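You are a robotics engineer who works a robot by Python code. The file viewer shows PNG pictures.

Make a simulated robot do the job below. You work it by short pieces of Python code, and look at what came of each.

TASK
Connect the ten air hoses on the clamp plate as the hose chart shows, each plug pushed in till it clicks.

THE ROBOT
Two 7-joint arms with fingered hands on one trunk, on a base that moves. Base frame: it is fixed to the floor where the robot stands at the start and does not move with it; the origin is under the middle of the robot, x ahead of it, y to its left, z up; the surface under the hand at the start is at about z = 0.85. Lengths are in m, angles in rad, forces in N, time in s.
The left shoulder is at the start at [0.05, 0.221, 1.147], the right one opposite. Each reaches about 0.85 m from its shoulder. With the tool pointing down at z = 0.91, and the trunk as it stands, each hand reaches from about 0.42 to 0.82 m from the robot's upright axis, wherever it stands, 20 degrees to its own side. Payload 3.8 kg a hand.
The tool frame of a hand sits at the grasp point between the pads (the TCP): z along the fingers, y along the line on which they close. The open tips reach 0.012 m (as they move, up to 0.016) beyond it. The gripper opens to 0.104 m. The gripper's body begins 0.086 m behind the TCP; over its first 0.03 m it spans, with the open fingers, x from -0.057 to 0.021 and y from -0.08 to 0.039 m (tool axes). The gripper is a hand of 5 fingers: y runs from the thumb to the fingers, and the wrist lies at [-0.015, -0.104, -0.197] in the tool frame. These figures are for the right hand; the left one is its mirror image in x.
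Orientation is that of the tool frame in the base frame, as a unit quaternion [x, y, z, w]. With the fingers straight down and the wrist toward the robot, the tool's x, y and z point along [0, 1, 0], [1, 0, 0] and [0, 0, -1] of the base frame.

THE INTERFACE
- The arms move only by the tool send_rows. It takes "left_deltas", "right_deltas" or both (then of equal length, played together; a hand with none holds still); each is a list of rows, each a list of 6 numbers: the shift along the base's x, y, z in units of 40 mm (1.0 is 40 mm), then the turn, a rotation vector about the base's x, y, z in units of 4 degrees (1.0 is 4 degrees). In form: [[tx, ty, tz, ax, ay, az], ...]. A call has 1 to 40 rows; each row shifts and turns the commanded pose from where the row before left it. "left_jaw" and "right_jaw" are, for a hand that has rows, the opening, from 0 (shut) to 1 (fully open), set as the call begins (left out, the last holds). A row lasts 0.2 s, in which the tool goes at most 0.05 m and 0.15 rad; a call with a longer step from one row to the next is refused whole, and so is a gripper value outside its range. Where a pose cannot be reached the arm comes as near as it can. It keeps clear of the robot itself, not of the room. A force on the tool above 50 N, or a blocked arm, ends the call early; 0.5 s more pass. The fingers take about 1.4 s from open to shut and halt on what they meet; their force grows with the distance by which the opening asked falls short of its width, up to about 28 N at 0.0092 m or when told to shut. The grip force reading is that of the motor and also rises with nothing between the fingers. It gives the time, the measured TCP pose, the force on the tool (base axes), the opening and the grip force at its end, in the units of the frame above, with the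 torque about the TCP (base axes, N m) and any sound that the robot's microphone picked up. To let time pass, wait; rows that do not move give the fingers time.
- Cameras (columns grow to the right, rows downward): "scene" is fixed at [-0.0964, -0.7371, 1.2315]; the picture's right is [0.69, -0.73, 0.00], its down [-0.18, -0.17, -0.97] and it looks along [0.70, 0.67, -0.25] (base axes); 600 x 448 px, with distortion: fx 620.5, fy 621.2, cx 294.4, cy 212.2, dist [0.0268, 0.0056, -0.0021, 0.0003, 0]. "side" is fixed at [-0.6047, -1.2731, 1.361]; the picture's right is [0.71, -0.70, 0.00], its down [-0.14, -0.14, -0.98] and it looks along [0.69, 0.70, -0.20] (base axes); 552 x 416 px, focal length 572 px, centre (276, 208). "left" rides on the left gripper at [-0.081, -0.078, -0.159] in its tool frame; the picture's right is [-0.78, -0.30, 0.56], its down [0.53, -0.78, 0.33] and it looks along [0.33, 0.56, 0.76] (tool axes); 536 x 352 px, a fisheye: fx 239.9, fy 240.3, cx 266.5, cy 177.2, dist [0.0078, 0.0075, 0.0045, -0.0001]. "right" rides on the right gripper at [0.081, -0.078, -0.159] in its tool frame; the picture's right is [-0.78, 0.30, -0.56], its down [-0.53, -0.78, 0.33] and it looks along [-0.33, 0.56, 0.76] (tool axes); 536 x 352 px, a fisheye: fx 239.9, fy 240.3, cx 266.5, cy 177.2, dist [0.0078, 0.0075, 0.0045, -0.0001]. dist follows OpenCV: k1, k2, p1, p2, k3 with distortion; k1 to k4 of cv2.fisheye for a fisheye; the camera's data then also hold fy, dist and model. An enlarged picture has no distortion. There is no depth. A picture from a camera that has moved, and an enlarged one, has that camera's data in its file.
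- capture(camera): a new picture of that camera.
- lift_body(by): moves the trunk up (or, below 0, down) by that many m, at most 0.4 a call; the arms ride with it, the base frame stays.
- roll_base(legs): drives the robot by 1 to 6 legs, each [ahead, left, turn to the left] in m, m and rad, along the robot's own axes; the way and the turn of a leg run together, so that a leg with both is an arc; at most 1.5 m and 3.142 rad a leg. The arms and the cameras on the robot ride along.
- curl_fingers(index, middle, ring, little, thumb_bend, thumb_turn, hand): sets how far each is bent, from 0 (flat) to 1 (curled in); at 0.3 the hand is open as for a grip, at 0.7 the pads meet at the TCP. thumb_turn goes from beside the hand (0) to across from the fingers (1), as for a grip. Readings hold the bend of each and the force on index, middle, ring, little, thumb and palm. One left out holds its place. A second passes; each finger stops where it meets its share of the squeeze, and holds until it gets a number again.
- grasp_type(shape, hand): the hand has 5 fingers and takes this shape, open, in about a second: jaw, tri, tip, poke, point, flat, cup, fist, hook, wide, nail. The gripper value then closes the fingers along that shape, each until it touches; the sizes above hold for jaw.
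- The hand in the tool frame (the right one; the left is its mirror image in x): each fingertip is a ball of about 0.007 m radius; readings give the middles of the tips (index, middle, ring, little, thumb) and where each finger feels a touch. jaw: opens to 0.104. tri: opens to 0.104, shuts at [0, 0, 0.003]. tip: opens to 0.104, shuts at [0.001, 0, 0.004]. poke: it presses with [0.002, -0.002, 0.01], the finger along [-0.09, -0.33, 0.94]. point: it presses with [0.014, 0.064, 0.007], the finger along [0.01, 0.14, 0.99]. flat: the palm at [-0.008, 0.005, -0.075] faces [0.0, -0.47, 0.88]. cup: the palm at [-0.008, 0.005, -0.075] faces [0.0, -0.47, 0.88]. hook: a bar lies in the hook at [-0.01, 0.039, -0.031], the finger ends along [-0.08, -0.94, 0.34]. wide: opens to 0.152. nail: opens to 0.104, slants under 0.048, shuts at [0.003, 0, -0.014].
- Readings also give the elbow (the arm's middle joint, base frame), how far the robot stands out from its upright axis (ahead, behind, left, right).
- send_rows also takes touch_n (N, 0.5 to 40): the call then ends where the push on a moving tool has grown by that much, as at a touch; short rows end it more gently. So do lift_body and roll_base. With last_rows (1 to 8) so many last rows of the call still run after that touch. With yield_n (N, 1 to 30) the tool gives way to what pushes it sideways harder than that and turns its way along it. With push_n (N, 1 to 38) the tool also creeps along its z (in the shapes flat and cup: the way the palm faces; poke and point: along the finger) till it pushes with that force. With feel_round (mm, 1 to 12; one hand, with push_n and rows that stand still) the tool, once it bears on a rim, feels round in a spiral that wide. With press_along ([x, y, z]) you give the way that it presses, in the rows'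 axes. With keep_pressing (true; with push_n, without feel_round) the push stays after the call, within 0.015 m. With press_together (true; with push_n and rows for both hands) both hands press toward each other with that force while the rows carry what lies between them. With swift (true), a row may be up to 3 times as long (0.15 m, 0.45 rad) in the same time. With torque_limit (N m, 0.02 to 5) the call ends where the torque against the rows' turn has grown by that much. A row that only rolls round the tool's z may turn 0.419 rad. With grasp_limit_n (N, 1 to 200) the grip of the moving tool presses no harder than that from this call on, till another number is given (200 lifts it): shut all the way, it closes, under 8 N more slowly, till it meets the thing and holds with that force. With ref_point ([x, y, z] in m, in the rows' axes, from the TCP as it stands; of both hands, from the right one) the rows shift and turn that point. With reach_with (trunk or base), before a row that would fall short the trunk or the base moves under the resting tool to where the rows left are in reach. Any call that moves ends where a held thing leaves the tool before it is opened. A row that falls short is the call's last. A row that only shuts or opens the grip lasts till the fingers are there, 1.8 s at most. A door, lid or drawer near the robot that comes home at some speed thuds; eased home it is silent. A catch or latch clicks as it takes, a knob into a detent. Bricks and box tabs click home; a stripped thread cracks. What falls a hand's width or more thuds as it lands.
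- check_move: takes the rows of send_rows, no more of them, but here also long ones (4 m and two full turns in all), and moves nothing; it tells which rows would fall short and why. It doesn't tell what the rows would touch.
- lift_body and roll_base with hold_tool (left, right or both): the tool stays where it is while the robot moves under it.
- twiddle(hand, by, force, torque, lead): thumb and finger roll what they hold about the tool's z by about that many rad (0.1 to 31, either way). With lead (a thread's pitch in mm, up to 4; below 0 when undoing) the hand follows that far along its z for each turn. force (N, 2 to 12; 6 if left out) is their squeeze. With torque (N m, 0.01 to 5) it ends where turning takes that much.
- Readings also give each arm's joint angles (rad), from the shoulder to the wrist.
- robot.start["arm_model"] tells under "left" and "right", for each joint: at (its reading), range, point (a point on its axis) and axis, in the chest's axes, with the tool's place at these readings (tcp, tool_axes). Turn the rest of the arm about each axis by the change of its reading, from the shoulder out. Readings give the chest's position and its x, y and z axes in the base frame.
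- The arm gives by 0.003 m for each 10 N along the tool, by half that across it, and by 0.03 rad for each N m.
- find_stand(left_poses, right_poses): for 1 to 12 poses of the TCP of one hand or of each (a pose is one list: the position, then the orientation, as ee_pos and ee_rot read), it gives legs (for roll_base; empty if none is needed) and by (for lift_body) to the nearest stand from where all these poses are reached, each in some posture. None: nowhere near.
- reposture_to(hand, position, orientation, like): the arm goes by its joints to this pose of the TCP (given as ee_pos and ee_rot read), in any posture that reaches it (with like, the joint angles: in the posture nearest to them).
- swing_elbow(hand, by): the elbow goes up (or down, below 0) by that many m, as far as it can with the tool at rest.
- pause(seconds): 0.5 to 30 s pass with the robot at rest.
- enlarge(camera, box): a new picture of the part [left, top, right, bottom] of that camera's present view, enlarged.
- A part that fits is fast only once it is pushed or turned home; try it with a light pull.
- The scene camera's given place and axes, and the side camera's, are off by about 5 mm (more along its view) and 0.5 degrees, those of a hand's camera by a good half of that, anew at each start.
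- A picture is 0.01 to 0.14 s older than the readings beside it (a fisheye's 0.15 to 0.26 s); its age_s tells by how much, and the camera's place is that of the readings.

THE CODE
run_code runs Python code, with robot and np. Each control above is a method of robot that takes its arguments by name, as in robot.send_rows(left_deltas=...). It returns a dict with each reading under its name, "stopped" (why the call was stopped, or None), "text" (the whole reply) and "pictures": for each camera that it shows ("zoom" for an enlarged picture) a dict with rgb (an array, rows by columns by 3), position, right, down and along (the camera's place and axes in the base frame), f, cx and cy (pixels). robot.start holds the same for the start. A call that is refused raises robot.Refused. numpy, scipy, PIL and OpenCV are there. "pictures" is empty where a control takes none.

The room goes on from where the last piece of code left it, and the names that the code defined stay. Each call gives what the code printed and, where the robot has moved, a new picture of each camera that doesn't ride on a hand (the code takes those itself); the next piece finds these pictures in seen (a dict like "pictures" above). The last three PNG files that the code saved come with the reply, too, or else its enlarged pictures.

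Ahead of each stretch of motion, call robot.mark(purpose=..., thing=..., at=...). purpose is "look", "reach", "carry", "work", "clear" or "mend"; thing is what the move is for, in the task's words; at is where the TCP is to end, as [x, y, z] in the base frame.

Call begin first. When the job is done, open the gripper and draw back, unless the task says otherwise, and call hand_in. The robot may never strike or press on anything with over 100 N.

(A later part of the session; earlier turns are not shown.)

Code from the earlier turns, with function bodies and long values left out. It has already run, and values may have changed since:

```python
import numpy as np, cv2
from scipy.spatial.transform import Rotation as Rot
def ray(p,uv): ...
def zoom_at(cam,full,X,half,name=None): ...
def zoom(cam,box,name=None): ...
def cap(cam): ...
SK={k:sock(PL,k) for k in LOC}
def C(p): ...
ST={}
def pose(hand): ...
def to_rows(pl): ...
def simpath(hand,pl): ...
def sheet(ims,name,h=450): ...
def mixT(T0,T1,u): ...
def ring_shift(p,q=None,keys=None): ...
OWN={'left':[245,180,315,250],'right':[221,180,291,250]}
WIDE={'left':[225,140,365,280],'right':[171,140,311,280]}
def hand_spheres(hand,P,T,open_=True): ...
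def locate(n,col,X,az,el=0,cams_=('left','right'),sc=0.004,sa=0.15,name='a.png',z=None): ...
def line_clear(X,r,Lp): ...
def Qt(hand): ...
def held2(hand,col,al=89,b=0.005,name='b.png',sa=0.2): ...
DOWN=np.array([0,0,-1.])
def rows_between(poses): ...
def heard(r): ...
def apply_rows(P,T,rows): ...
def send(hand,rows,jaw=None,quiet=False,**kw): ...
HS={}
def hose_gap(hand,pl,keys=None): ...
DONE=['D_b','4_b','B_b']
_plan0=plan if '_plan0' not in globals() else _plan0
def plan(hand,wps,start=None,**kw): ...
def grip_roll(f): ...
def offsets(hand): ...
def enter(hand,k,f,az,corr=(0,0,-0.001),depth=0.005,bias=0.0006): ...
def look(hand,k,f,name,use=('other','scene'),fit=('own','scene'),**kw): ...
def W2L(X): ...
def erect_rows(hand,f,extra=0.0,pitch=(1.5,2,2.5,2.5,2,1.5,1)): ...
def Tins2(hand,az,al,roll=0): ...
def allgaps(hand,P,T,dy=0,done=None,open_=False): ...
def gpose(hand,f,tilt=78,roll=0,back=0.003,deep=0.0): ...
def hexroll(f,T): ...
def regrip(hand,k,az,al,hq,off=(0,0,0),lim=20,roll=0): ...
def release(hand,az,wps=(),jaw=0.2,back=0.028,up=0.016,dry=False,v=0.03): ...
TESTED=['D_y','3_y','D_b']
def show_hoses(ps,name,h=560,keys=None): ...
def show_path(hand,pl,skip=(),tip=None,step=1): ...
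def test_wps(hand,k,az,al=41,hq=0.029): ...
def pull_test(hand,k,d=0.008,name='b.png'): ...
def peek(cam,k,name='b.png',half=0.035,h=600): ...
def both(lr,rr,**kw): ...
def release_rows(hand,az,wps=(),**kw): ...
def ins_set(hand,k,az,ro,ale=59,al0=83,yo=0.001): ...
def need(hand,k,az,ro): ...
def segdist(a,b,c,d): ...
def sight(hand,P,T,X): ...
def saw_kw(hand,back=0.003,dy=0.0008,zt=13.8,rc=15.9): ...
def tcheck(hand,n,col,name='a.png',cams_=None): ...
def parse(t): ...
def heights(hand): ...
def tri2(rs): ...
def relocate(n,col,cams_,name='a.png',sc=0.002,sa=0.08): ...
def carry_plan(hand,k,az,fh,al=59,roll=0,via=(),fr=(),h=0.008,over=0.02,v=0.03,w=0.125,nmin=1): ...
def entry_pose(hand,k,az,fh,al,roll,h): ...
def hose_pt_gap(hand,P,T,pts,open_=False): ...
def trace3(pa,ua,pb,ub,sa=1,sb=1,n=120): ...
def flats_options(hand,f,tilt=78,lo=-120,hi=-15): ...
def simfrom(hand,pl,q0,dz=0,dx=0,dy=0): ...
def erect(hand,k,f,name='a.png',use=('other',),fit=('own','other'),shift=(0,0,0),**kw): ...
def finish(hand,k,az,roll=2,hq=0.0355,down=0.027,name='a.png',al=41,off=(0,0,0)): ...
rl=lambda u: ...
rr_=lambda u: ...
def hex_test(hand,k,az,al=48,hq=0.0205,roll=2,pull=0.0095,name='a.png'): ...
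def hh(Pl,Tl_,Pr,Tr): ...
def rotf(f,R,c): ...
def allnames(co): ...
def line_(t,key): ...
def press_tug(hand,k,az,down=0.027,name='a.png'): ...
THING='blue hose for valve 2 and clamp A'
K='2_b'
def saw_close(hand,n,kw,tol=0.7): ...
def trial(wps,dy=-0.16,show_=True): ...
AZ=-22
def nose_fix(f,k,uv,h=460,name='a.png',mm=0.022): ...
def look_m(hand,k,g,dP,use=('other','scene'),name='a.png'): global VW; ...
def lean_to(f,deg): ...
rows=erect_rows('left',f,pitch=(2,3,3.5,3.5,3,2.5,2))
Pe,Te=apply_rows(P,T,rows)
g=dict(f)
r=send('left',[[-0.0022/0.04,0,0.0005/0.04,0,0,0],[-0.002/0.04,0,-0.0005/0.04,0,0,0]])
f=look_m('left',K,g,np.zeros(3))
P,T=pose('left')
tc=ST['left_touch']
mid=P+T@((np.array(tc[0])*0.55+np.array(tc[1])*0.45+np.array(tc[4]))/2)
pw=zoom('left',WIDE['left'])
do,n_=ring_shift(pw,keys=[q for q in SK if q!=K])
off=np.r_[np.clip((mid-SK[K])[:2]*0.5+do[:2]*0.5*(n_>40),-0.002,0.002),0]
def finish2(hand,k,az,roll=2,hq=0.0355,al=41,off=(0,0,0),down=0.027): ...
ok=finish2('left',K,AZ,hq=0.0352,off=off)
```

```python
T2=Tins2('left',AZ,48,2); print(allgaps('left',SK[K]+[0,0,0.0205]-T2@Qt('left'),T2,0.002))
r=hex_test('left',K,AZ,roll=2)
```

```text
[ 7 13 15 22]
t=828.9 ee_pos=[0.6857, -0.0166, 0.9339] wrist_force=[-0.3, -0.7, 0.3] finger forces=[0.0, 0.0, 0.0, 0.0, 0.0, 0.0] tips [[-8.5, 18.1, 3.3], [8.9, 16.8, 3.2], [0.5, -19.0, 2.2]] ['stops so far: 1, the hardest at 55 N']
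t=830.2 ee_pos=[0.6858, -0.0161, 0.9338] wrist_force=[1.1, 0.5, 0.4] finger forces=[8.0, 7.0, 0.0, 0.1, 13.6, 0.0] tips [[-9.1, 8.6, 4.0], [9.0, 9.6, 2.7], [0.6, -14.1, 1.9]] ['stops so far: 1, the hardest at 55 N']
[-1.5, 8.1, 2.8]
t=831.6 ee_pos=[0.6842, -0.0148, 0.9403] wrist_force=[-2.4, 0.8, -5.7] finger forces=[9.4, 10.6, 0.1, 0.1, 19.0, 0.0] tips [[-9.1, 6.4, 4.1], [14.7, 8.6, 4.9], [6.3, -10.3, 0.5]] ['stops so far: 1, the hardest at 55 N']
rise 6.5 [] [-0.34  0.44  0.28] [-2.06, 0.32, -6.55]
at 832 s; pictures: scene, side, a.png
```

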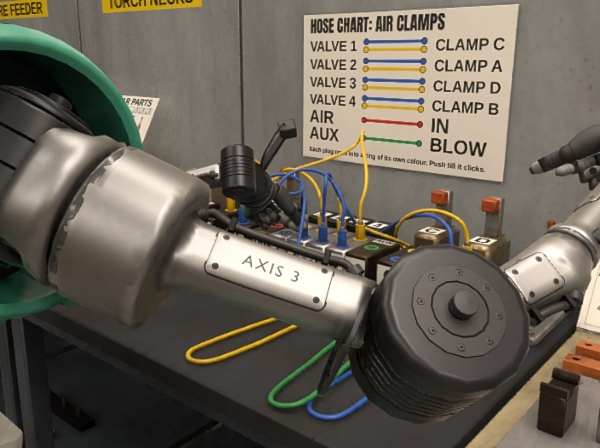

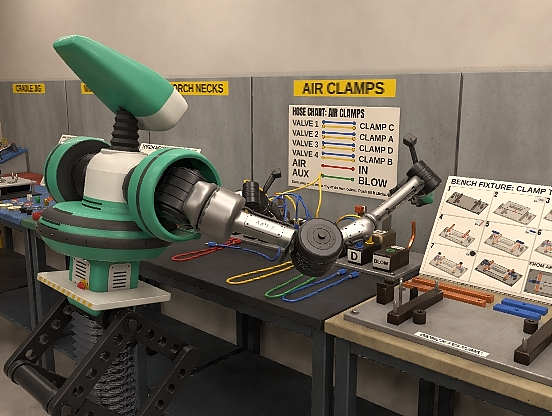

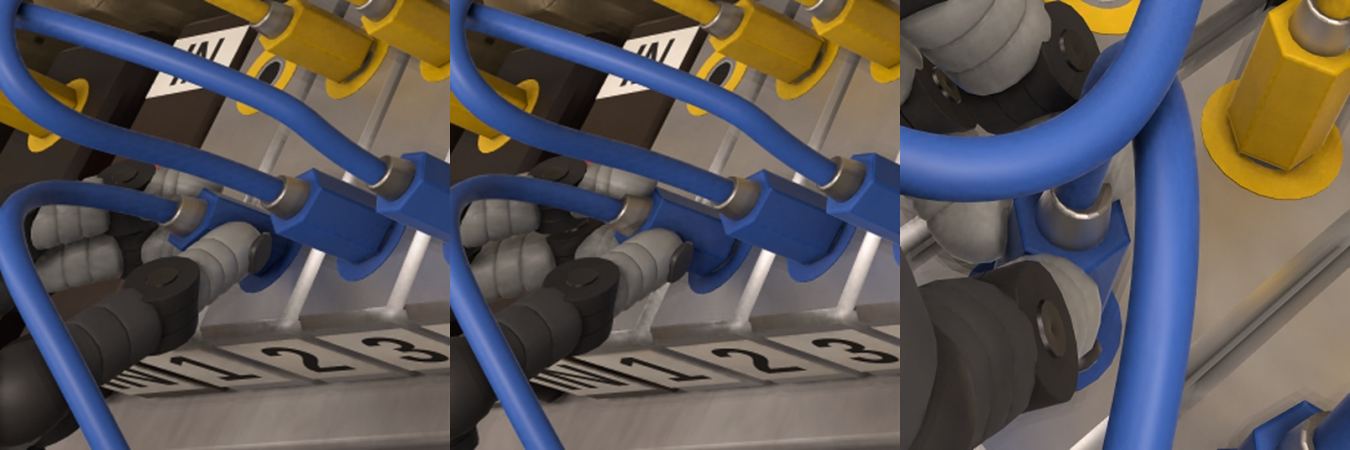

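```python
p0=peek('right',K,name=None,half=0.02); z0=pose('left')[0][2]
r=send('left',[[0.0006/0.04,0,0.0035/0.04,0,0,0]]+[[0]*6]*2); print('rise',round(1000*(pose('left')[0][2]-z0),1),heard(r),r.get('left_mean force'),r.get('left_touch'))
S1=cap('scene')
sheet([p0,peek('right',K,name=None,half=0.02),zoom_at('scene',C(S1),SK[K]+[0,0,0.012],18)],'a.png',430)
```

```text
t=832.3 ee_pos=[0.6855, -0.0157, 0.9413] wrist_force=[-3.1, 1.0, -9.6] finger forces=[9.3, 11.1, 0.0, 0.0, 18.2, 0.0] tips [[-9.1, 6.4, 4.1], [14.6, 7.6, 4.1], [6.3, -10.3, 0.5]] ['stops so far: 1, the hardest at 55 N']
rise 1.0 [] [-2.87, 0.14, -9.79] [[-0.0068, 0.0039, 0.0024], [0.011, 0.0058, 0.0092], None, None, [0.0045, -0.0071, 0.0041]]
at 832 s; pictures: scene, side, a.png
```

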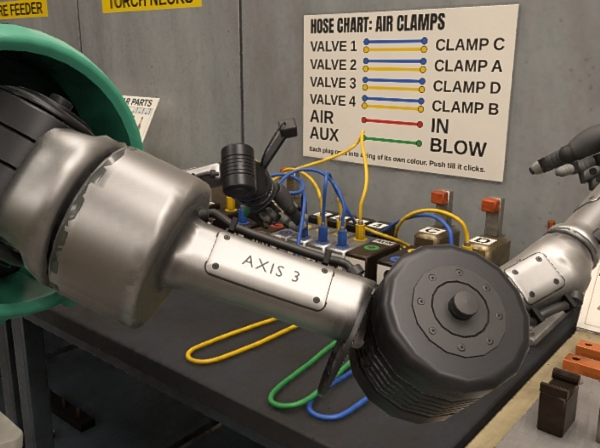

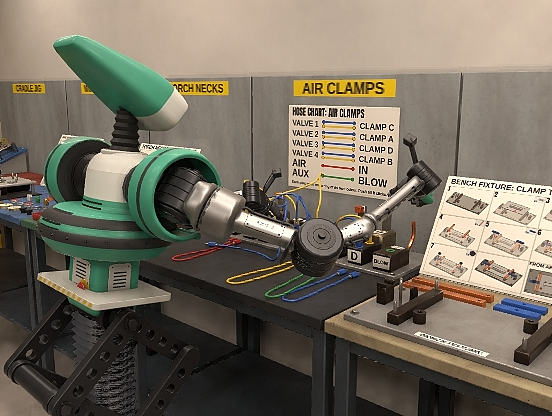

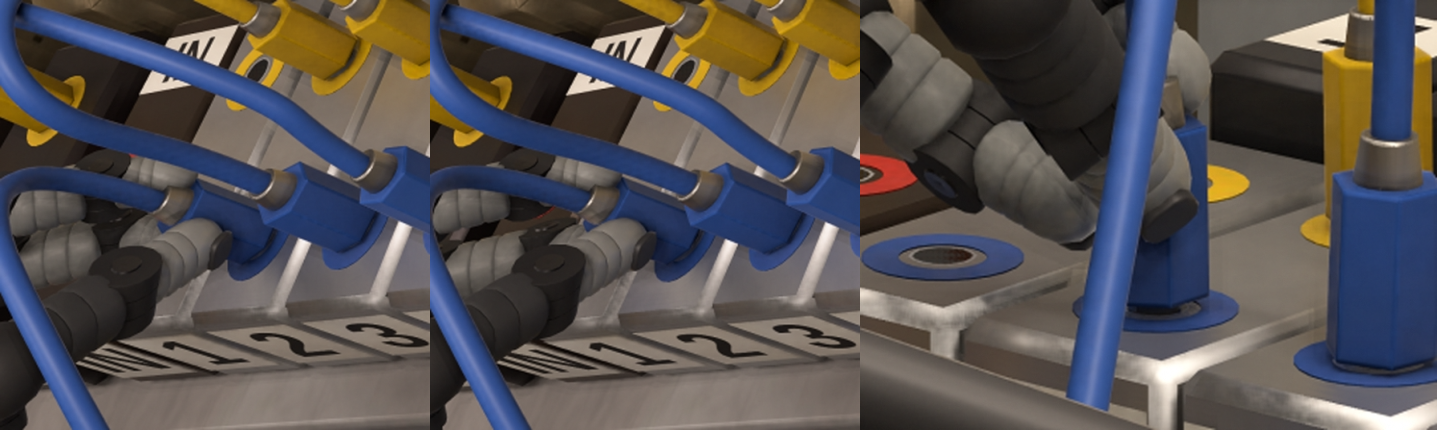

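```python
DONE.append('2_b'); TESTED.append('2_b'); D1=cap('side'); fl=cap('left')
zs=zoom('side',[165,215,285,290]); zl=zoom('left',[0,110,160,270])
sheet([zs,zl],'a.png',520); sheet([fl,cap('right')],'b.png',460)
```

```text
at 832 s; pictures: a.png, b.png
```

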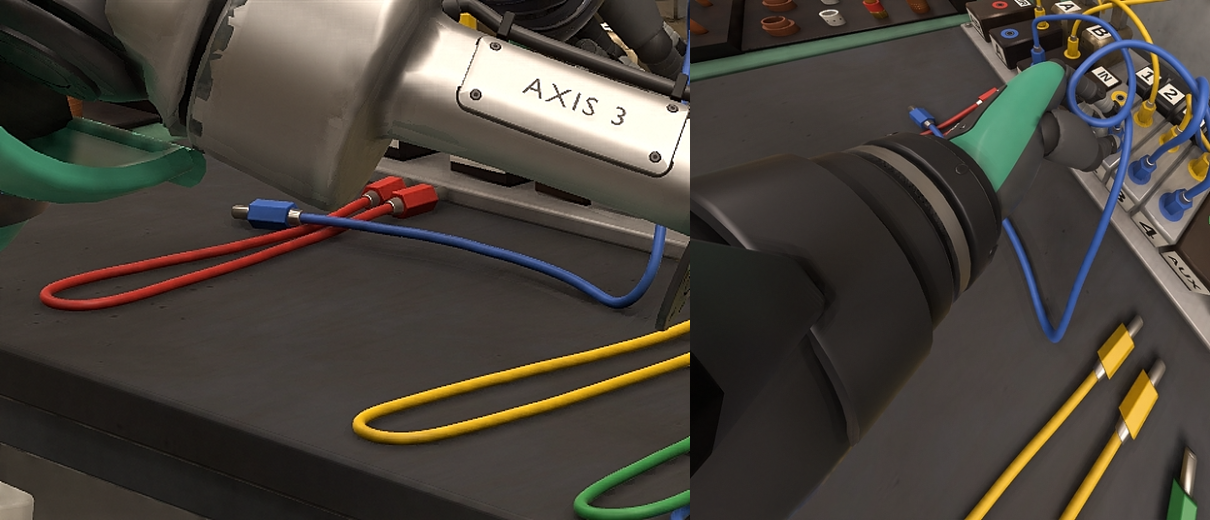

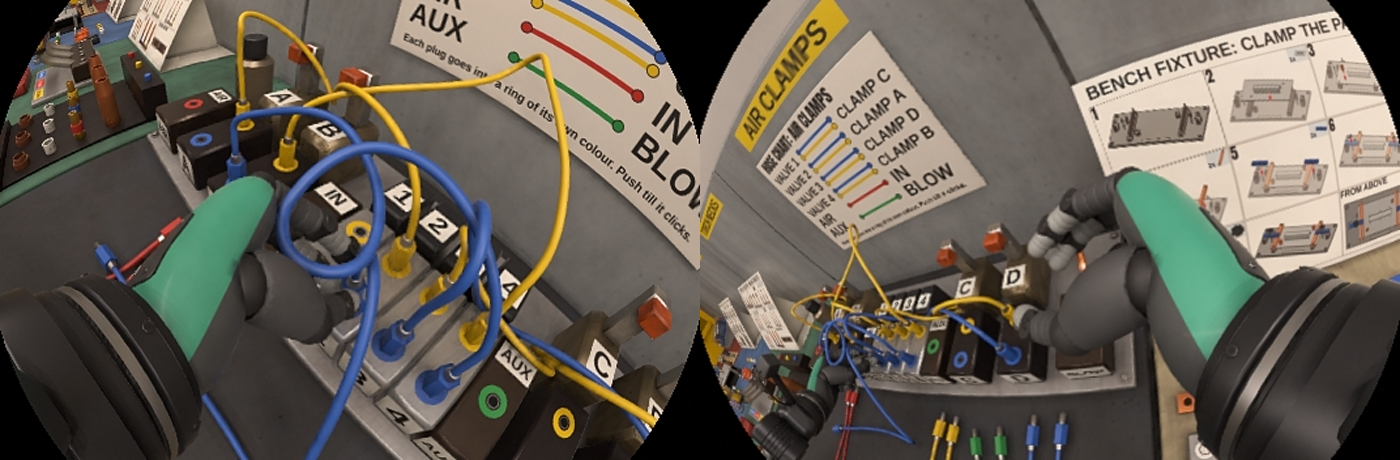

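```python
X,e=tri2([ray(C(zs),np.array([268,212])*416/520),ray(C(zl),np.array([922-690,118])*536/520)]); print(np.round(X,3),e)
f=locate('b1b','b',X,115,cams_=('left','side'),sc=0.004,sa=0.2)
sheet([zoom_at('side',C(D1),X,14)],'b.png',500)
```

```text
[0.53  0.169 0.859] [0.0012439204899536292, 0.001243920489953641]
b1b [0.5308 0.1686 0.8587] az 106.3 el -2.9 roll 49 cost -78.8 
[(78.8, [0.0, 0.0, 0.0]), (77.5, [0.0, -0.0, 0.0]), (76.9, [0.0, 0.0, 0.0]), (76.2, [-0.0, 0.1, -0.0])]
at 832 s; pictures: a.png, b.png
```

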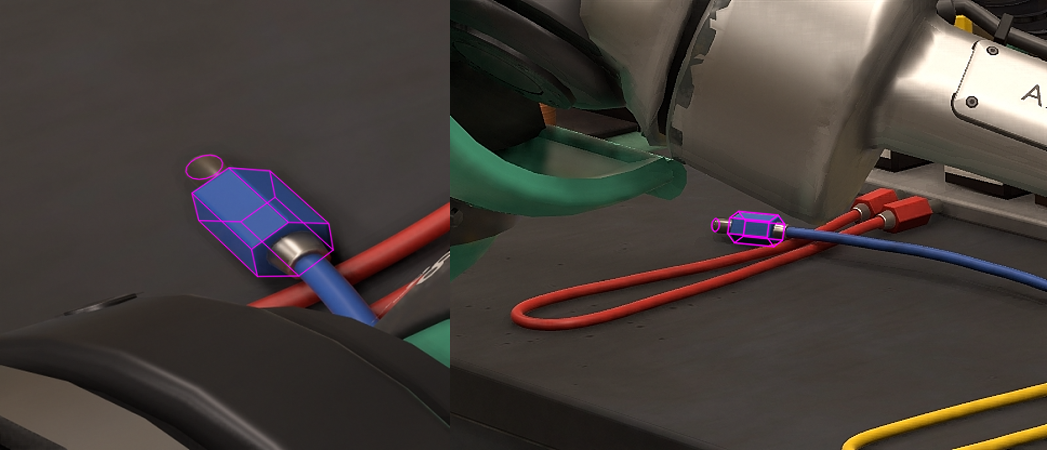

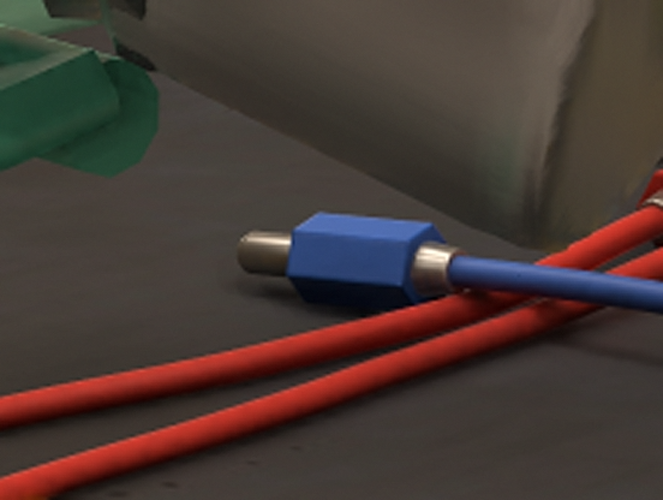

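```python
def corner_pose(hand,f,back=0.002,zt=None,tilt=89,rollmax=7,dz=0.0):
    best=None
    for ro in np.arange(-180,180,1.0):
        Pg,Tg=gpose(hand,f,tilt,ro,back=back)
        if Tg[2,2]<-0.93 and abs(np.degrees(np.arcsin(Tg[2,1])))<=rollmax:
            c=abs(hexroll(f,Tg))
            if best is None or c<best[0]: best=(c,ro,Pg,Tg)
    c,ro,Pg,Tg=best; Pg=Pg+[0,0,dz]; tp=np.array([[-0.0085,0.014,0.004],[0.0095,0.014,0.0038],[0,-0.011,0.003]])*([1,1,1] if hand=='left' else [-1,1,1])
    print('hexroll %.0f hand roll %.0f'%(hexroll(f,Tg),np.degrees(np.arcsin(Tg[2,1]))),'TCP h %.1f'%(1000*(Pg[2]-0.85)),'tips h',np.round(1000*((Pg+tp@Tg.T)[:,2]-0.85),1)); return Pg,Tg
Pg,Tg=corner_pose('left',f,dz=0.0015); P,T=pose('left')
wl=[(np.array([0.615,0.02,0.95]),mixT(T,Tg,0.05)),(np.array([0.555,0.11,0.94]),mixT(T,Tg,0.5)),(Pg+[0,0,0.04],Tg),(Pg+[0,0,0.024],Tg,0.016)]
pl=release('left',AZ,wl,dry=True,up=0.01); o=simpath('left',pl); print(len(pl[0]),'err',max(x[1] for x in o),np.round(np.degrees(Rot.from_matrix(Tg@T.T).as_rotvec())))
for (p_,t_),x in zip(pl[0],o):
    X_,r_2=hand_spheres('left',p_,t_,open_=False); print(np.round(p_,3),allgaps('left',p_,t_,0.01),int(1000*line_clear(X_,r_2,HS['4Bb'])),np.round(x[0],2),np.round(x[-1][3],2))
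```

```text
hexroll -4 hand roll 7 TCP h 13.9 tips h [12.  11.6  9.6]
15 err 0.00011331772421128648 [ 37.  28. -45.]
[ 0.679 -0.013  0.942] [15 21  2  3] -18 [ 1.12  0.39 -1.08  1.63  0.01 -1.61  2.35] [0.31 0.21 1.  ]
[ 0.661 -0.005  0.946] [19 27 15 15] -19 [ 1.1   0.44 -1.08  1.73  0.02 -1.65  2.35] [0.3  0.22 1.  ]
[0.636 0.008 0.95 ] [31 43 40 41] -19 [ 1.07  0.51 -1.07  1.85  0.03 -1.69  2.33] [0.29 0.24 1.  ]
[0.615 0.025 0.949] [46 58 65 67] 3 [ 1.04  0.6  -1.06  1.96  0.07 -1.7   2.29] [0.28 0.27 1.  ]
[0.599 0.044 0.947] [54 72 84 81] 22 [ 1.03  0.7  -1.04  2.05  0.13 -1.68  2.21] [0.26 0.29 1.01]
[0.585 0.065 0.945] [62 84 81 79] 39 [ 1.02  0.81 -1.03  2.12  0.21 -1.63  2.11] [0.25 0.32 1.02]
[0.571 0.086 0.943] [70 81 83 83] 60 [ 1.02  0.92 -1.02  2.17  0.29 -1.58  2.01] [0.23 0.34 1.03]
[0.559 0.105 0.939] [77 77 87 88] 80 [ 1.01  1.01 -1.01  2.21  0.36 -1.52  1.9 ] [0.21 0.36 1.05]
[0.551 0.12  0.934] [74 71 91 92] 91 [ 1.02  1.08 -1.01  2.23  0.43 -1.46  1.78] [0.2  0.37 1.06]
[0.546 0.132 0.926] [67 64 93 95] 94 [ 1.03  1.13 -1.01  2.22  0.48 -1.41  1.66] [0.19 0.38 1.07]
[0.541 0.144 0.919] [60 56 95 98] 98 [ 1.03  1.17 -1.02  2.21  0.53 -1.37  1.54] [0.19 0.38 1.07]
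[0.536 0.156 0.911] [ 52  49  98 102] 102 [ 1.04  1.2  -1.04  2.2   0.58 -1.33  1.41] [0.18 0.39 1.08]
[0.533 0.164 0.901] [ 43  39 101 107] 107 [ 1.04  1.22 -1.05  2.19  0.6  -1.3   1.32] [0.18 0.39 1.08]
[0.531 0.167 0.892] [ 34  30 102 110] 108 [ 1.03  1.22 -1.06  2.18  0.59 -1.28  1.3 ] [0.17 0.39 1.08]
[0.531 0.167 0.888] [ 29  26 102 110] 107 [ 1.03  1.22 -1.07  2.17  0.58 -1.28  1.3 ] [0.17 0.39 1.08]
at 832 s; pictures: none, as the robot has not moved
```

```python
Tv=Tins2('right',65,66,0); Pv=np.array([0.57,-0.23,1.04])
plr=_plan0('right',[(np.array([0.61,-0.34,1.08]),mixT(pose('right')[1],Tv,0.5)),(Pv,Tv)],v=0.03,w=0.11,nmin=15)
o=simpath('right',plr); print(hose_gap('right',plr),max(x[1] for x in o),np.round(o[-1][0],2),np.round(o[-1][-1][3],2),np.round(Pv+Tv@[0.081,-0.078,-0.159],3))
assert min(hose_gap('right',plr))>20
lr=release_rows('left',AZ,wl,up=0.01)
robot.mark(purpose='reach',thing=THING,at=list(map(float,Pg)))
r=both(lr,to_rows(plr),left_jaw=0.21,grasp_limit_n=200); print(r['stopped'],heard(r))
S1=cap('scene'); D1=cap('side')
f=relocate('b1b','b',('left','right'),sc=0.004,sa=0.1)
sheet([cap('left'),cap('right')],'b.png',460)
```

```text
[184, 176, 166, 157, 150, 146, 143, 139, 134, 131, 129, 128, 131, 133, 135] 0.0001639327082222205 [ 0.5   0.97 -0.35  2.22  0.69 -0.79  1.76] [ 0.16 -0.55  0.99] [ 0.452 -0.299  1.179]
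t=836.1 ee_pos=[0.532, 0.1676, 0.8881] wrist_force=[-0.5, -0.5, -0.2] finger forces=[0.0, 0.0, 0.1, 0.0, 0.0, 0.0] tips [[-9.0, 17.8, 4.2], [7.8, 18.8, 3.6], [0.1, -18.7, 3.1]] ['stops so far: 1, the hardest at 55 N']
t=836.1 ee_pos=[0.5699, -0.2316, 1.0432] wrist_force=[0.1, 0.1, 0.3] finger forces=[0.0, 0.0, 0.0, 0.1, 0.0, 0.0] tips [[8.9, 23.7, 3.3], [-9.4, 23.3, 3.8], [0.8, -24.8, 2.6]] ['stops so far: 1, the hardest at 55 N']
None []
b1b [0.5308 0.1658 0.8598] az 107.1 el -2.3 roll 53 cost -82.7 
[(82.7, [0.0, 0.0, 0.0]), (82.3, [-0.0, -0.0, 0.0]), (82.0, [-0.0, -0.0, 0.0]), (82.0, [-0.0, -0.0, 0.0])]
at 836 s; pictures: scene, side, a.png, b.png
```

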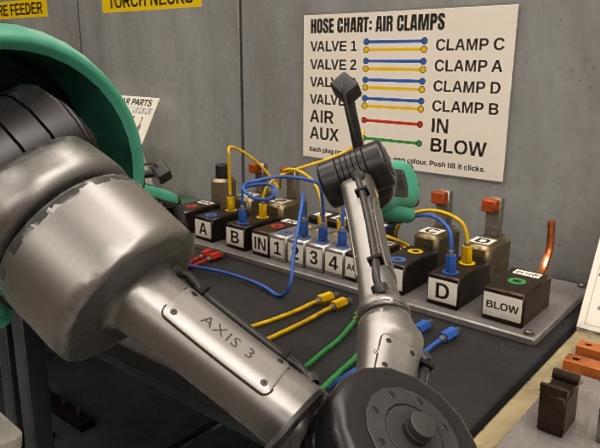

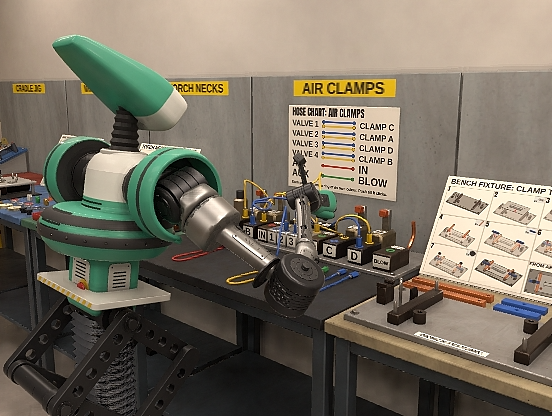

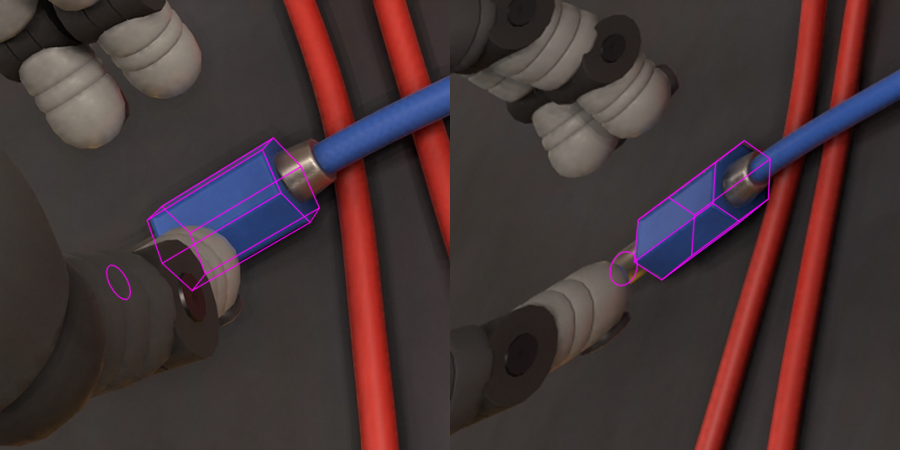

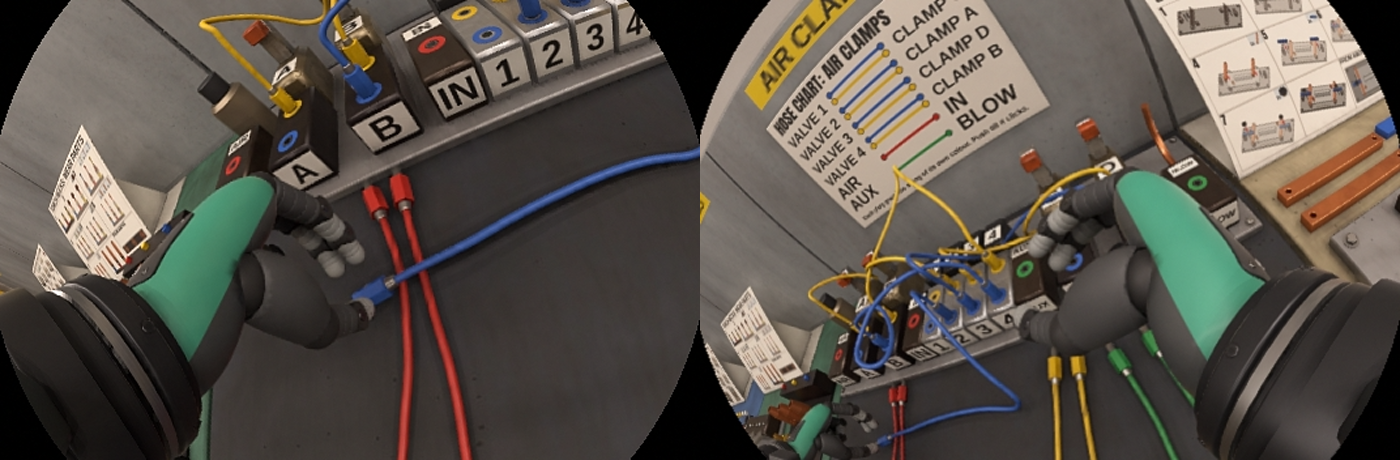

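```python
Pg,Tg=corner_pose('left',f,back=0.002,dz=0.0008,tilt=88)
r=send('left',to_rows(plan('left',[(Pg+[0,0,0.008],Tg),(Pg,Tg,0.005)],v=0.014,w=0.07))); heights('left'); print(np.round(1000*(pose('left')[0]-Pg),1))
_=cap('side'); f=relocate('b1b','b',('left','right'),sc=0.002,sa=0.06)
P,T=pose('left'); print('in tool',np.round(T.T@(f['c']-P)*1000,1),'tilt %.1f'%np.degrees(np.arccos(f['ax']@T[:,2])),'side %.1f'%np.degrees(np.arcsin(f['ax']@T[:,1])),'hexroll',hexroll(f,T))
```

```text
hexroll -0 hand roll 7 TCP h 14.3 tips h [12.1 12.2 10. ]
t=837.2 ee_pos=[0.5301, 0.1639, 0.8647] wrist_force=[-0.2, 0.8, 1.5] finger forces=[0.1, 0.0, 0.1, 0.1, 2.0, 0.0] tips [[-9.0, 17.8, 4.2], [7.8, 18.8, 3.6], [0.1, -18.7, 3.1]] ['stops so far: 1, the hardest at 55 N']
heights [12.8 13.4 68.   9.3] touch [None, None, None, None, -0.5] ring None [0.1, 0.0, 0.1, 0.1, 2.0, 0.0]
[-1.4 -0.   0.4]
b1b [0.5316 0.1694 0.8576] az 106.9 el -2.5 roll -10 cost -67.6 
[(67.6, [0.0, 0.0, 0.0]), (67.4, [-0.3, -0.2, 0.4]), (67.4, [0.0, 0.0, -0.0]), (66.3, [0.0, 0.0, -0.0])]
in tool [4.8 2.2 7.4] tilt 87.8 side 0.1 hexroll -3.468461556961671
at 837 s; pictures: scene, side, a.png
```

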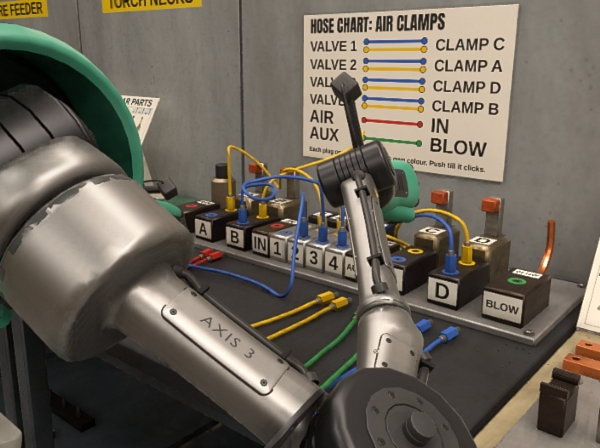

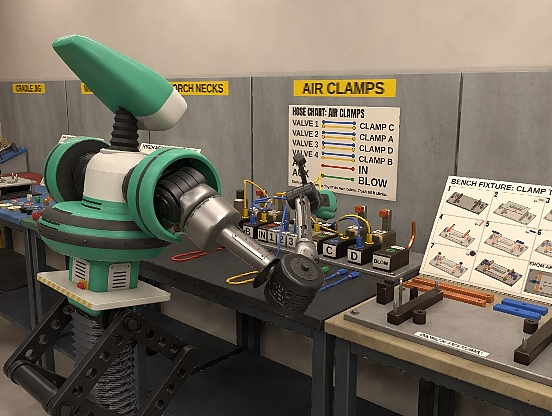

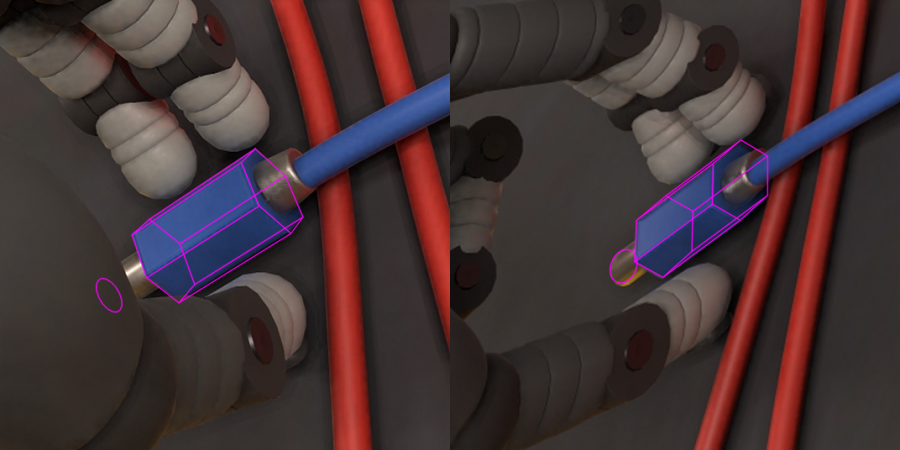

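```python
P,T=pose('left'); T2=T@Rot.from_rotvec(np.radians([2.2,0,0])).as_matrix()
if np.degrees(np.arcsin(T2[2,1]))>np.degrees(np.arcsin(T[2,1])): T2=T@Rot.from_rotvec(np.radians([-2.2,0,0])).as_matrix()
T3=T2@Rot.from_rotvec(np.radians([0,-2,0])).as_matrix()
if T3[2,0]>T2[2,0]: T3=T2@Rot.from_rotvec(np.radians([0,2,0])).as_matrix()
P2=P+T@np.array([0.0016,0.0012,0]); P2[2]=P[2]-0.0009
r=send('left',rows_between([(P,T),(P2,T3)])); heights('left'); print(round(1000*(pose('left')[0][2]-0.85),1))
r=send('left',[[0]*6]*2,jaw=0.0,grasp_limit_n=12); print(r.get('left_touch'),offsets('left')); heights('left')
_=cap('side'); fh=held2('left','b'); print(round(grip_roll(fh),1))
```

```text
t=838.1 ee_pos=[0.5318, 0.1661, 0.8639] wrist_force=[0.1, -0.4, 2.0] finger forces=[0.1, 0.0, 0.0, 0.0, 2.4, 0.1] tips [[-9.0, 17.8, 4.2], [7.8, 18.8, 3.6], [-1.2, -19.2, 3.3]] ['stops so far: 1, the hardest at 55 N']
heights [11.5 11.5 66.9  9.2] touch [None, None, None, None, 0.6] ring None [0.1, 0.0, 0.0, 0.0, 2.4, 0.1]
13.9
t=839.8 ee_pos=[0.5312, 0.1672, 0.8631] wrist_force=[-0.2, -1.1, 2.1] finger forces=[5.8, 5.5, 0.0, 0.0, 12.4, 0.0] tips [[-8.3, 10.7, 4.2], [9.1, 11.9, 2.4], [0.1, -14.0, 2.8]] ['stops so far: 1, the hardest at 55 N']
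[[-0.009, 0.0068, 0.003], [0.0094, 0.0058, 0.0034], None, None, [-0.0005, -0.01, 0.0049]] [-1.2, 1.0, 2.1]
heights [10.1 11.3 74.3  9.2] touch [11.0, 9.8, None, None, 7.4] ring None [5.8, 5.5, 0.0, 0.0, 12.4, 0.0]
held: centre [ 1.6 -0.4  5.5] tilt 91.8 side -2.5 alts [(35.2, [0.0, 0.0, 0.0]), (35.1, [-0.0, 0.0, -0.0]), (34.9, [-0.1, -0.1, 0.2]), (34.7, [0.0, -0.0, 0.0])]
-17.4
at 840 s; pictures: scene, side, b.png
```

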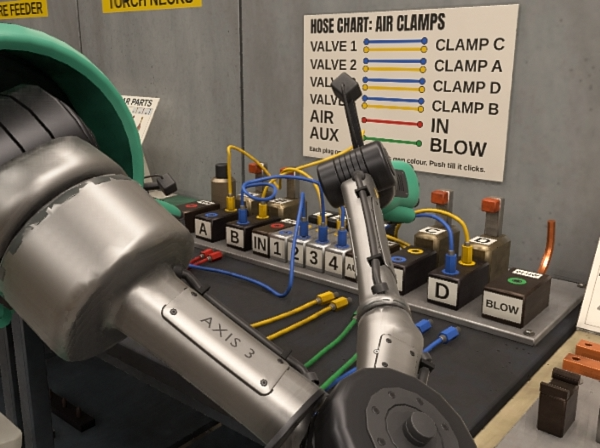

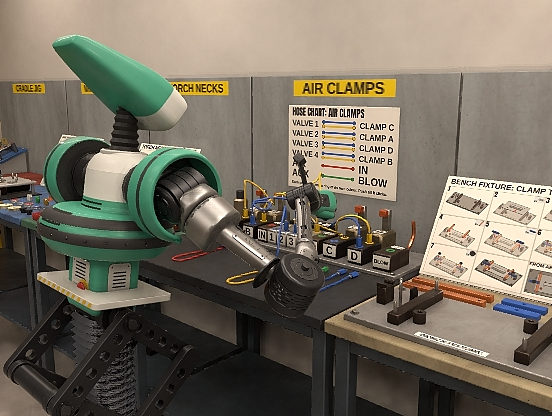

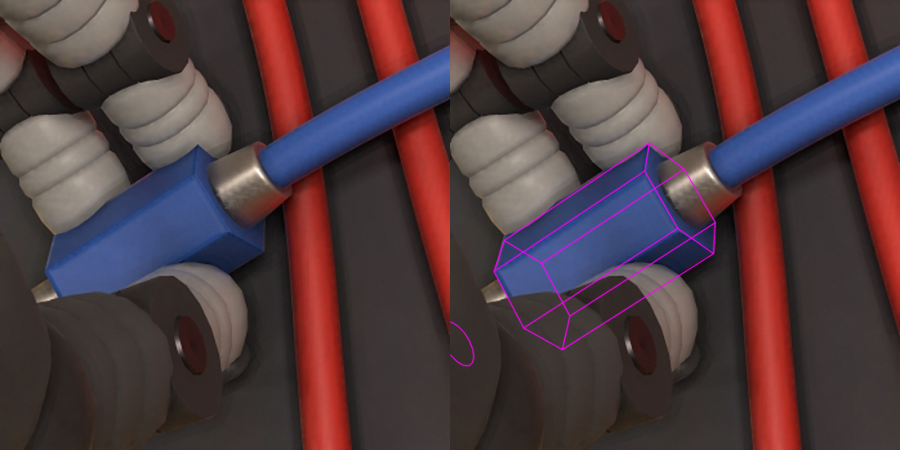

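```python
K='A_b'; DEST='clamp A, blue ring'
robot.mark(purpose='carry',thing=THING,at=list(map(float,SK[K]+[0,0,0.035])))
r=send('left',[[0,0,0.05,0,0,0],[0,0,0.1,0,0,0],[0,0,0.2,0,0,0],[0,0,0.3,0,0,0],[0,0,0.3,0,0,0]],jaw=0,grasp_limit_n=20); print(r.get('left_touch'),offsets('left') if r.get('left_touch') else None)
_=cap('side'); fh=held2('left','b',al=90); print(round(grip_roll(fh),1))
for az in(-10,-20,-30,-45,-60):
  for al,ro in[(62,0),(68,0),(68,6)]:
    Pe,Te=entry_pose('left',K,az,fh,al,ro,-0.003); print(az,al,ro,allgaps('left',Pe,Te,0.002))
```

```text
t=841.3 ee_pos=[0.5314, 0.1641, 0.9024] wrist_force=[-0.5, 0.7, -0.3] finger forces=[9.4, 8.1, 0.0, 0.0, 17.4, 0.1] tips [[-7.4, 11.2, 4.1], [10.2, 10.9, 3.2], [-0.5, -12.9, 2.6]] ['stops so far: 1, the hardest at 55 N']
[[-0.0079, 0.0066, 0.0022], [0.0104, 0.0052, 0.0028], None, None, [0.0009, -0.0088, 0.0035]] [-1.9, -0.4, 0.9]
held: centre [ 4.4 -0.8  7.9] tilt 95.6 side -4.3 alts [(32.8, [0.0, 0.0, 0.0]), (32.7, [-0.0, -0.1, 0.1]), (32.5, [0.0, 0.0, 0.0]), (32.4, [-0.1, -0.1, 0.1])]
-17.6
-10 62 0 [11  9 24 27]
-10 68 0 [12  7 28 30]
-10 68 6 [14  8 28 30]
-20 62 0 [11  8 22 24]
-20 68 0 [12  7 26 28]
-20 68 6 [14  7 27 28]
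-30 62 0 [11  8 20 23]
-30 68 0 [12  7 24 26]
-30 68 6 [14  7 26 27]
-45 62 0 [11  7 19 20]
-45 68 0 [12  2 22 23]
-45 68 6 [14  4 25 26]
-60 62 0 [11  4 16 15]
-60 68 0 [12 -1 19 18]
-60 68 6 [14  1 23 22]
at 841 s; pictures: scene, side, b.png
```

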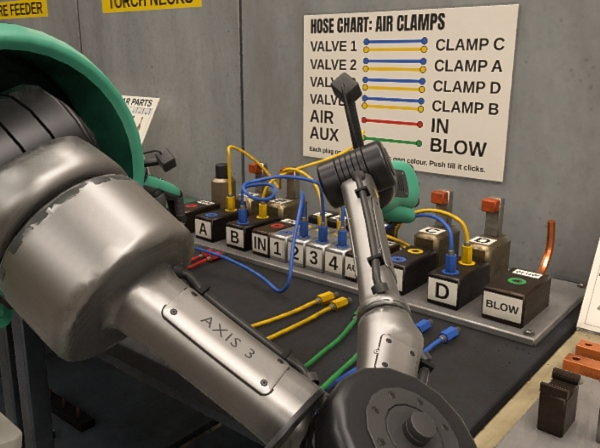

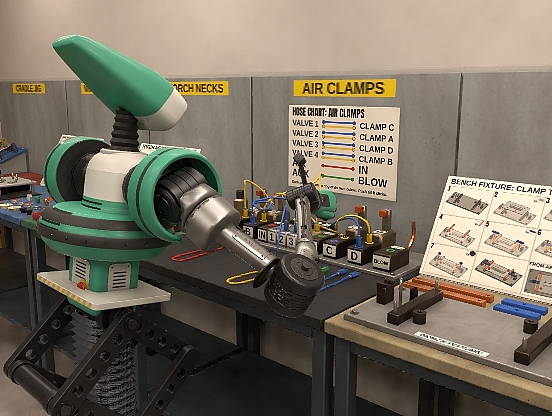

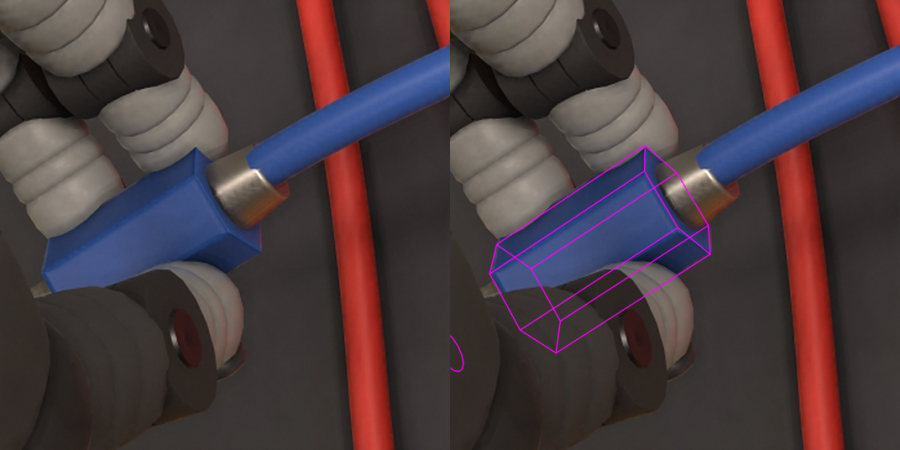

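```python
fh['ct']=np.array([0.0025,-0.0007,0.0042]); AZ=-28
P,T=pose('left')
kwc=dict(al=69,roll=2,via=[(0.56,0.195,0.945),(0.625,0.215,0.962)],fr=[0.45,0.95],h=0.009,over=0.010)
pl=carry_plan('left',K,AZ,fh,**kwc); o=simpath('left',pl); G_=np.array([allgaps('left',p_,t_,0.002) for p_,t_ in pl[0]]); print(len(o),G_.min(0),hose_gap('left',pl,['4Bb']),max(x[1] for x in o),[np.round(x[0][4:],1).tolist() for x in o[::3]],np.round(o[-1][0],2),np.round(o[-1][-1][3],2))
assert G_.min()>5 and max(x[1] for x in o)<0.002
robot.mark(purpose='carry',thing=THING,at=list(map(float,pl[0][-1][0])))
r=send('left',to_rows(pl)); print(r.get('left_touch'),np.round(ST['left_joint angles'],2))
S1=cap('scene'); D1=cap('side')
f=look('left',K,fh,'a.png',use=('other','scene'),fit=('own','other'))
sheet([cap('left'),cap('right')],'b.png',460)
```

```text
16 [22  6 21 19] [100, 100, 101, 104, 106, 107, 104, 100, 97, 94, 85, 74, 62, 55, 55, 55] 5.005768186342074e-05 [[0.7, -1.3, 1.3], [0.6, -1.1, 1.6], [0.4, -0.9, 2.0], [0.1, -0.8, 2.5], [-0.0, -0.8, 2.7], [-0.1, -0.8, 2.7]] [ 0.85  1.09 -0.93  1.78 -0.08 -0.79  2.72] [0.18 0.37 1.04]
t=845.0 ee_pos=[0.6875, 0.2216, 0.9481] wrist_force=[-0.8, -1.0, 0.2] finger forces=[10.2, 9.3, 0.1, 0.0, 19.3, 0.0] tips [[-8.5, 9.6, 3.6], [9.6, 12.1, 2.9], [2.2, -13.6, 2.1]] ['stops so far: 1, the hardest at 55 N']
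[[-0.0074, 0.0066, 0.0025], [0.011, 0.0067, 0.0041], None, None, [0.0023, -0.0079, 0.0034]] [ 0.84  1.1  -0.93  1.78 -0.1  -0.78  2.74]
held: centre [ 3.1 -0.9  4. ] tilt 91.9 side 3.0 alts [(-23.5, [0.0, 0.0, 0.0]), (-29.4, [-0.9, 0.3, -0.9])]
own shift [-0.1  1.1] 101 other [-1.3 -1.4] 153 | tip - socket (mm) [5.8 2.3 7.3] lean (deg) [-17.   14.9]
at 848 s; pictures: scene, side, a.png, b.png
```

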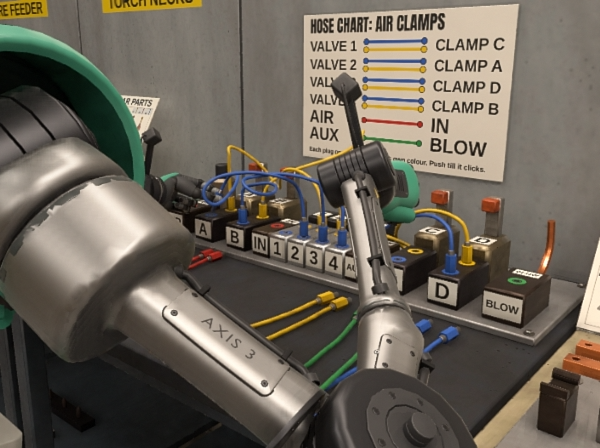

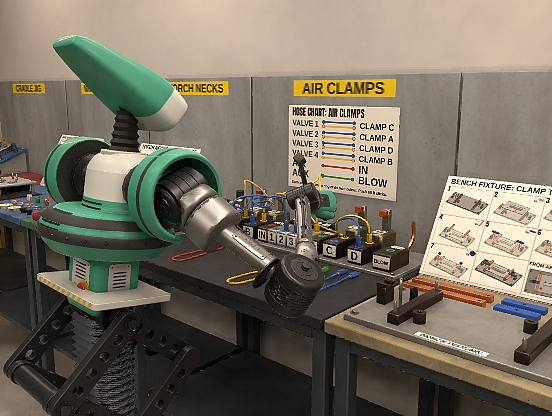

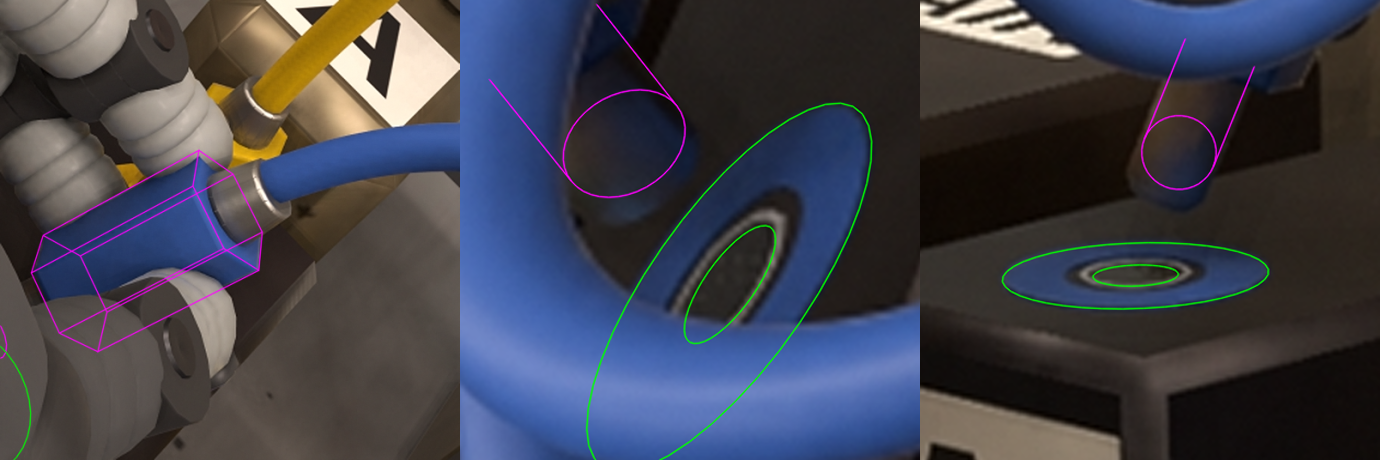

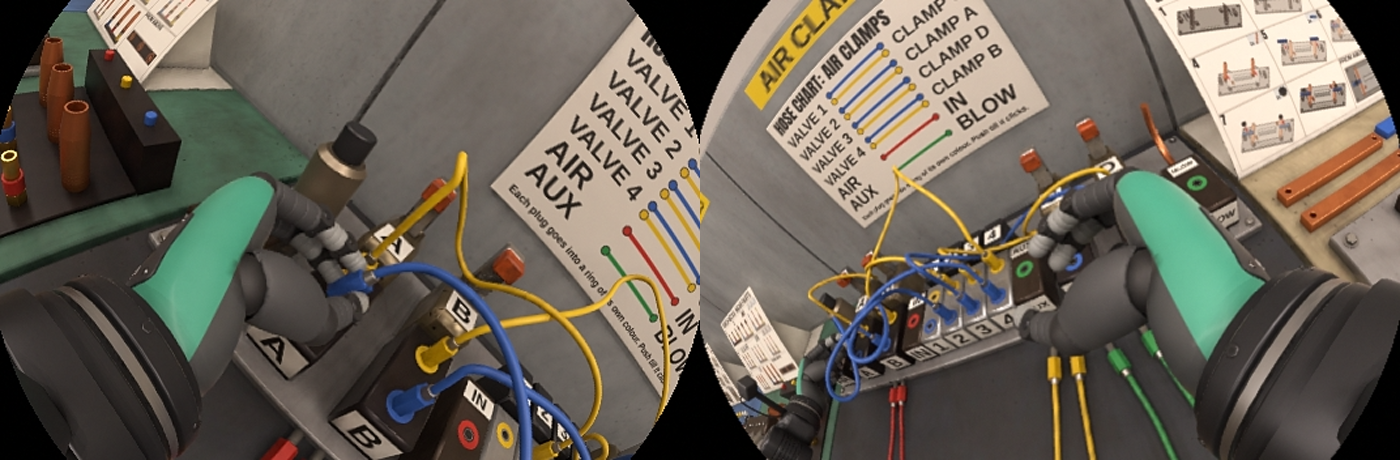

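```python
g0=nose_fix(f,K,{'other':(640-460,166),'scene':(1168-920,176)},name='c.png')
g=dict(f); g['tip']=f['tip']+0.0022*f['ax']; g['c']=g['tip']-0.028*g['ax']; print(np.round(1000*(g['tip']-SK[K]),1))
if np.linalg.norm(g0['tip']-g['tip'])<0.003:
    g['tip']=0.7*g['tip']+0.3*g0['tip']; P0_=pose('left')[0]
    r=enter('left',K,g,AZ,corr=(0,0,0),depth=0.0040); print(r.get('left_touch'),ST['left_ft_torque'])
    S1=cap('scene'); f=look_m('left',K,g,pose('left')[0]-P0_)
```

```text
tip - socket [5.3 3.4 4.9] [0.0001 0.0001]
[5.2 2.9 5.3]
t=849.7 ee_pos=[0.6819, 0.2183, 0.9397] wrist_force=[0.1, 0.3, 2.7] finger forces=[9.4, 10.3, 0.0, 0.0, 18.5, 0.0] tips [[-8.2, 10.2, 3.5], [9.7, 11.0, 4.1], [0.5, -13.5, 3.1]] ['stops so far: 1, the hardest at 55 N']
[[-0.0085, 0.0054, 0.0025], [0.0111, 0.0071, 0.0042], None, None, [0.0009, -0.0091, 0.0031]] [0.02, -0.13, 0.01]
predicted tip - socket [-0.4 -0.2 -3.2]
at 850 s; pictures: scene, side, c.png, a.png
```

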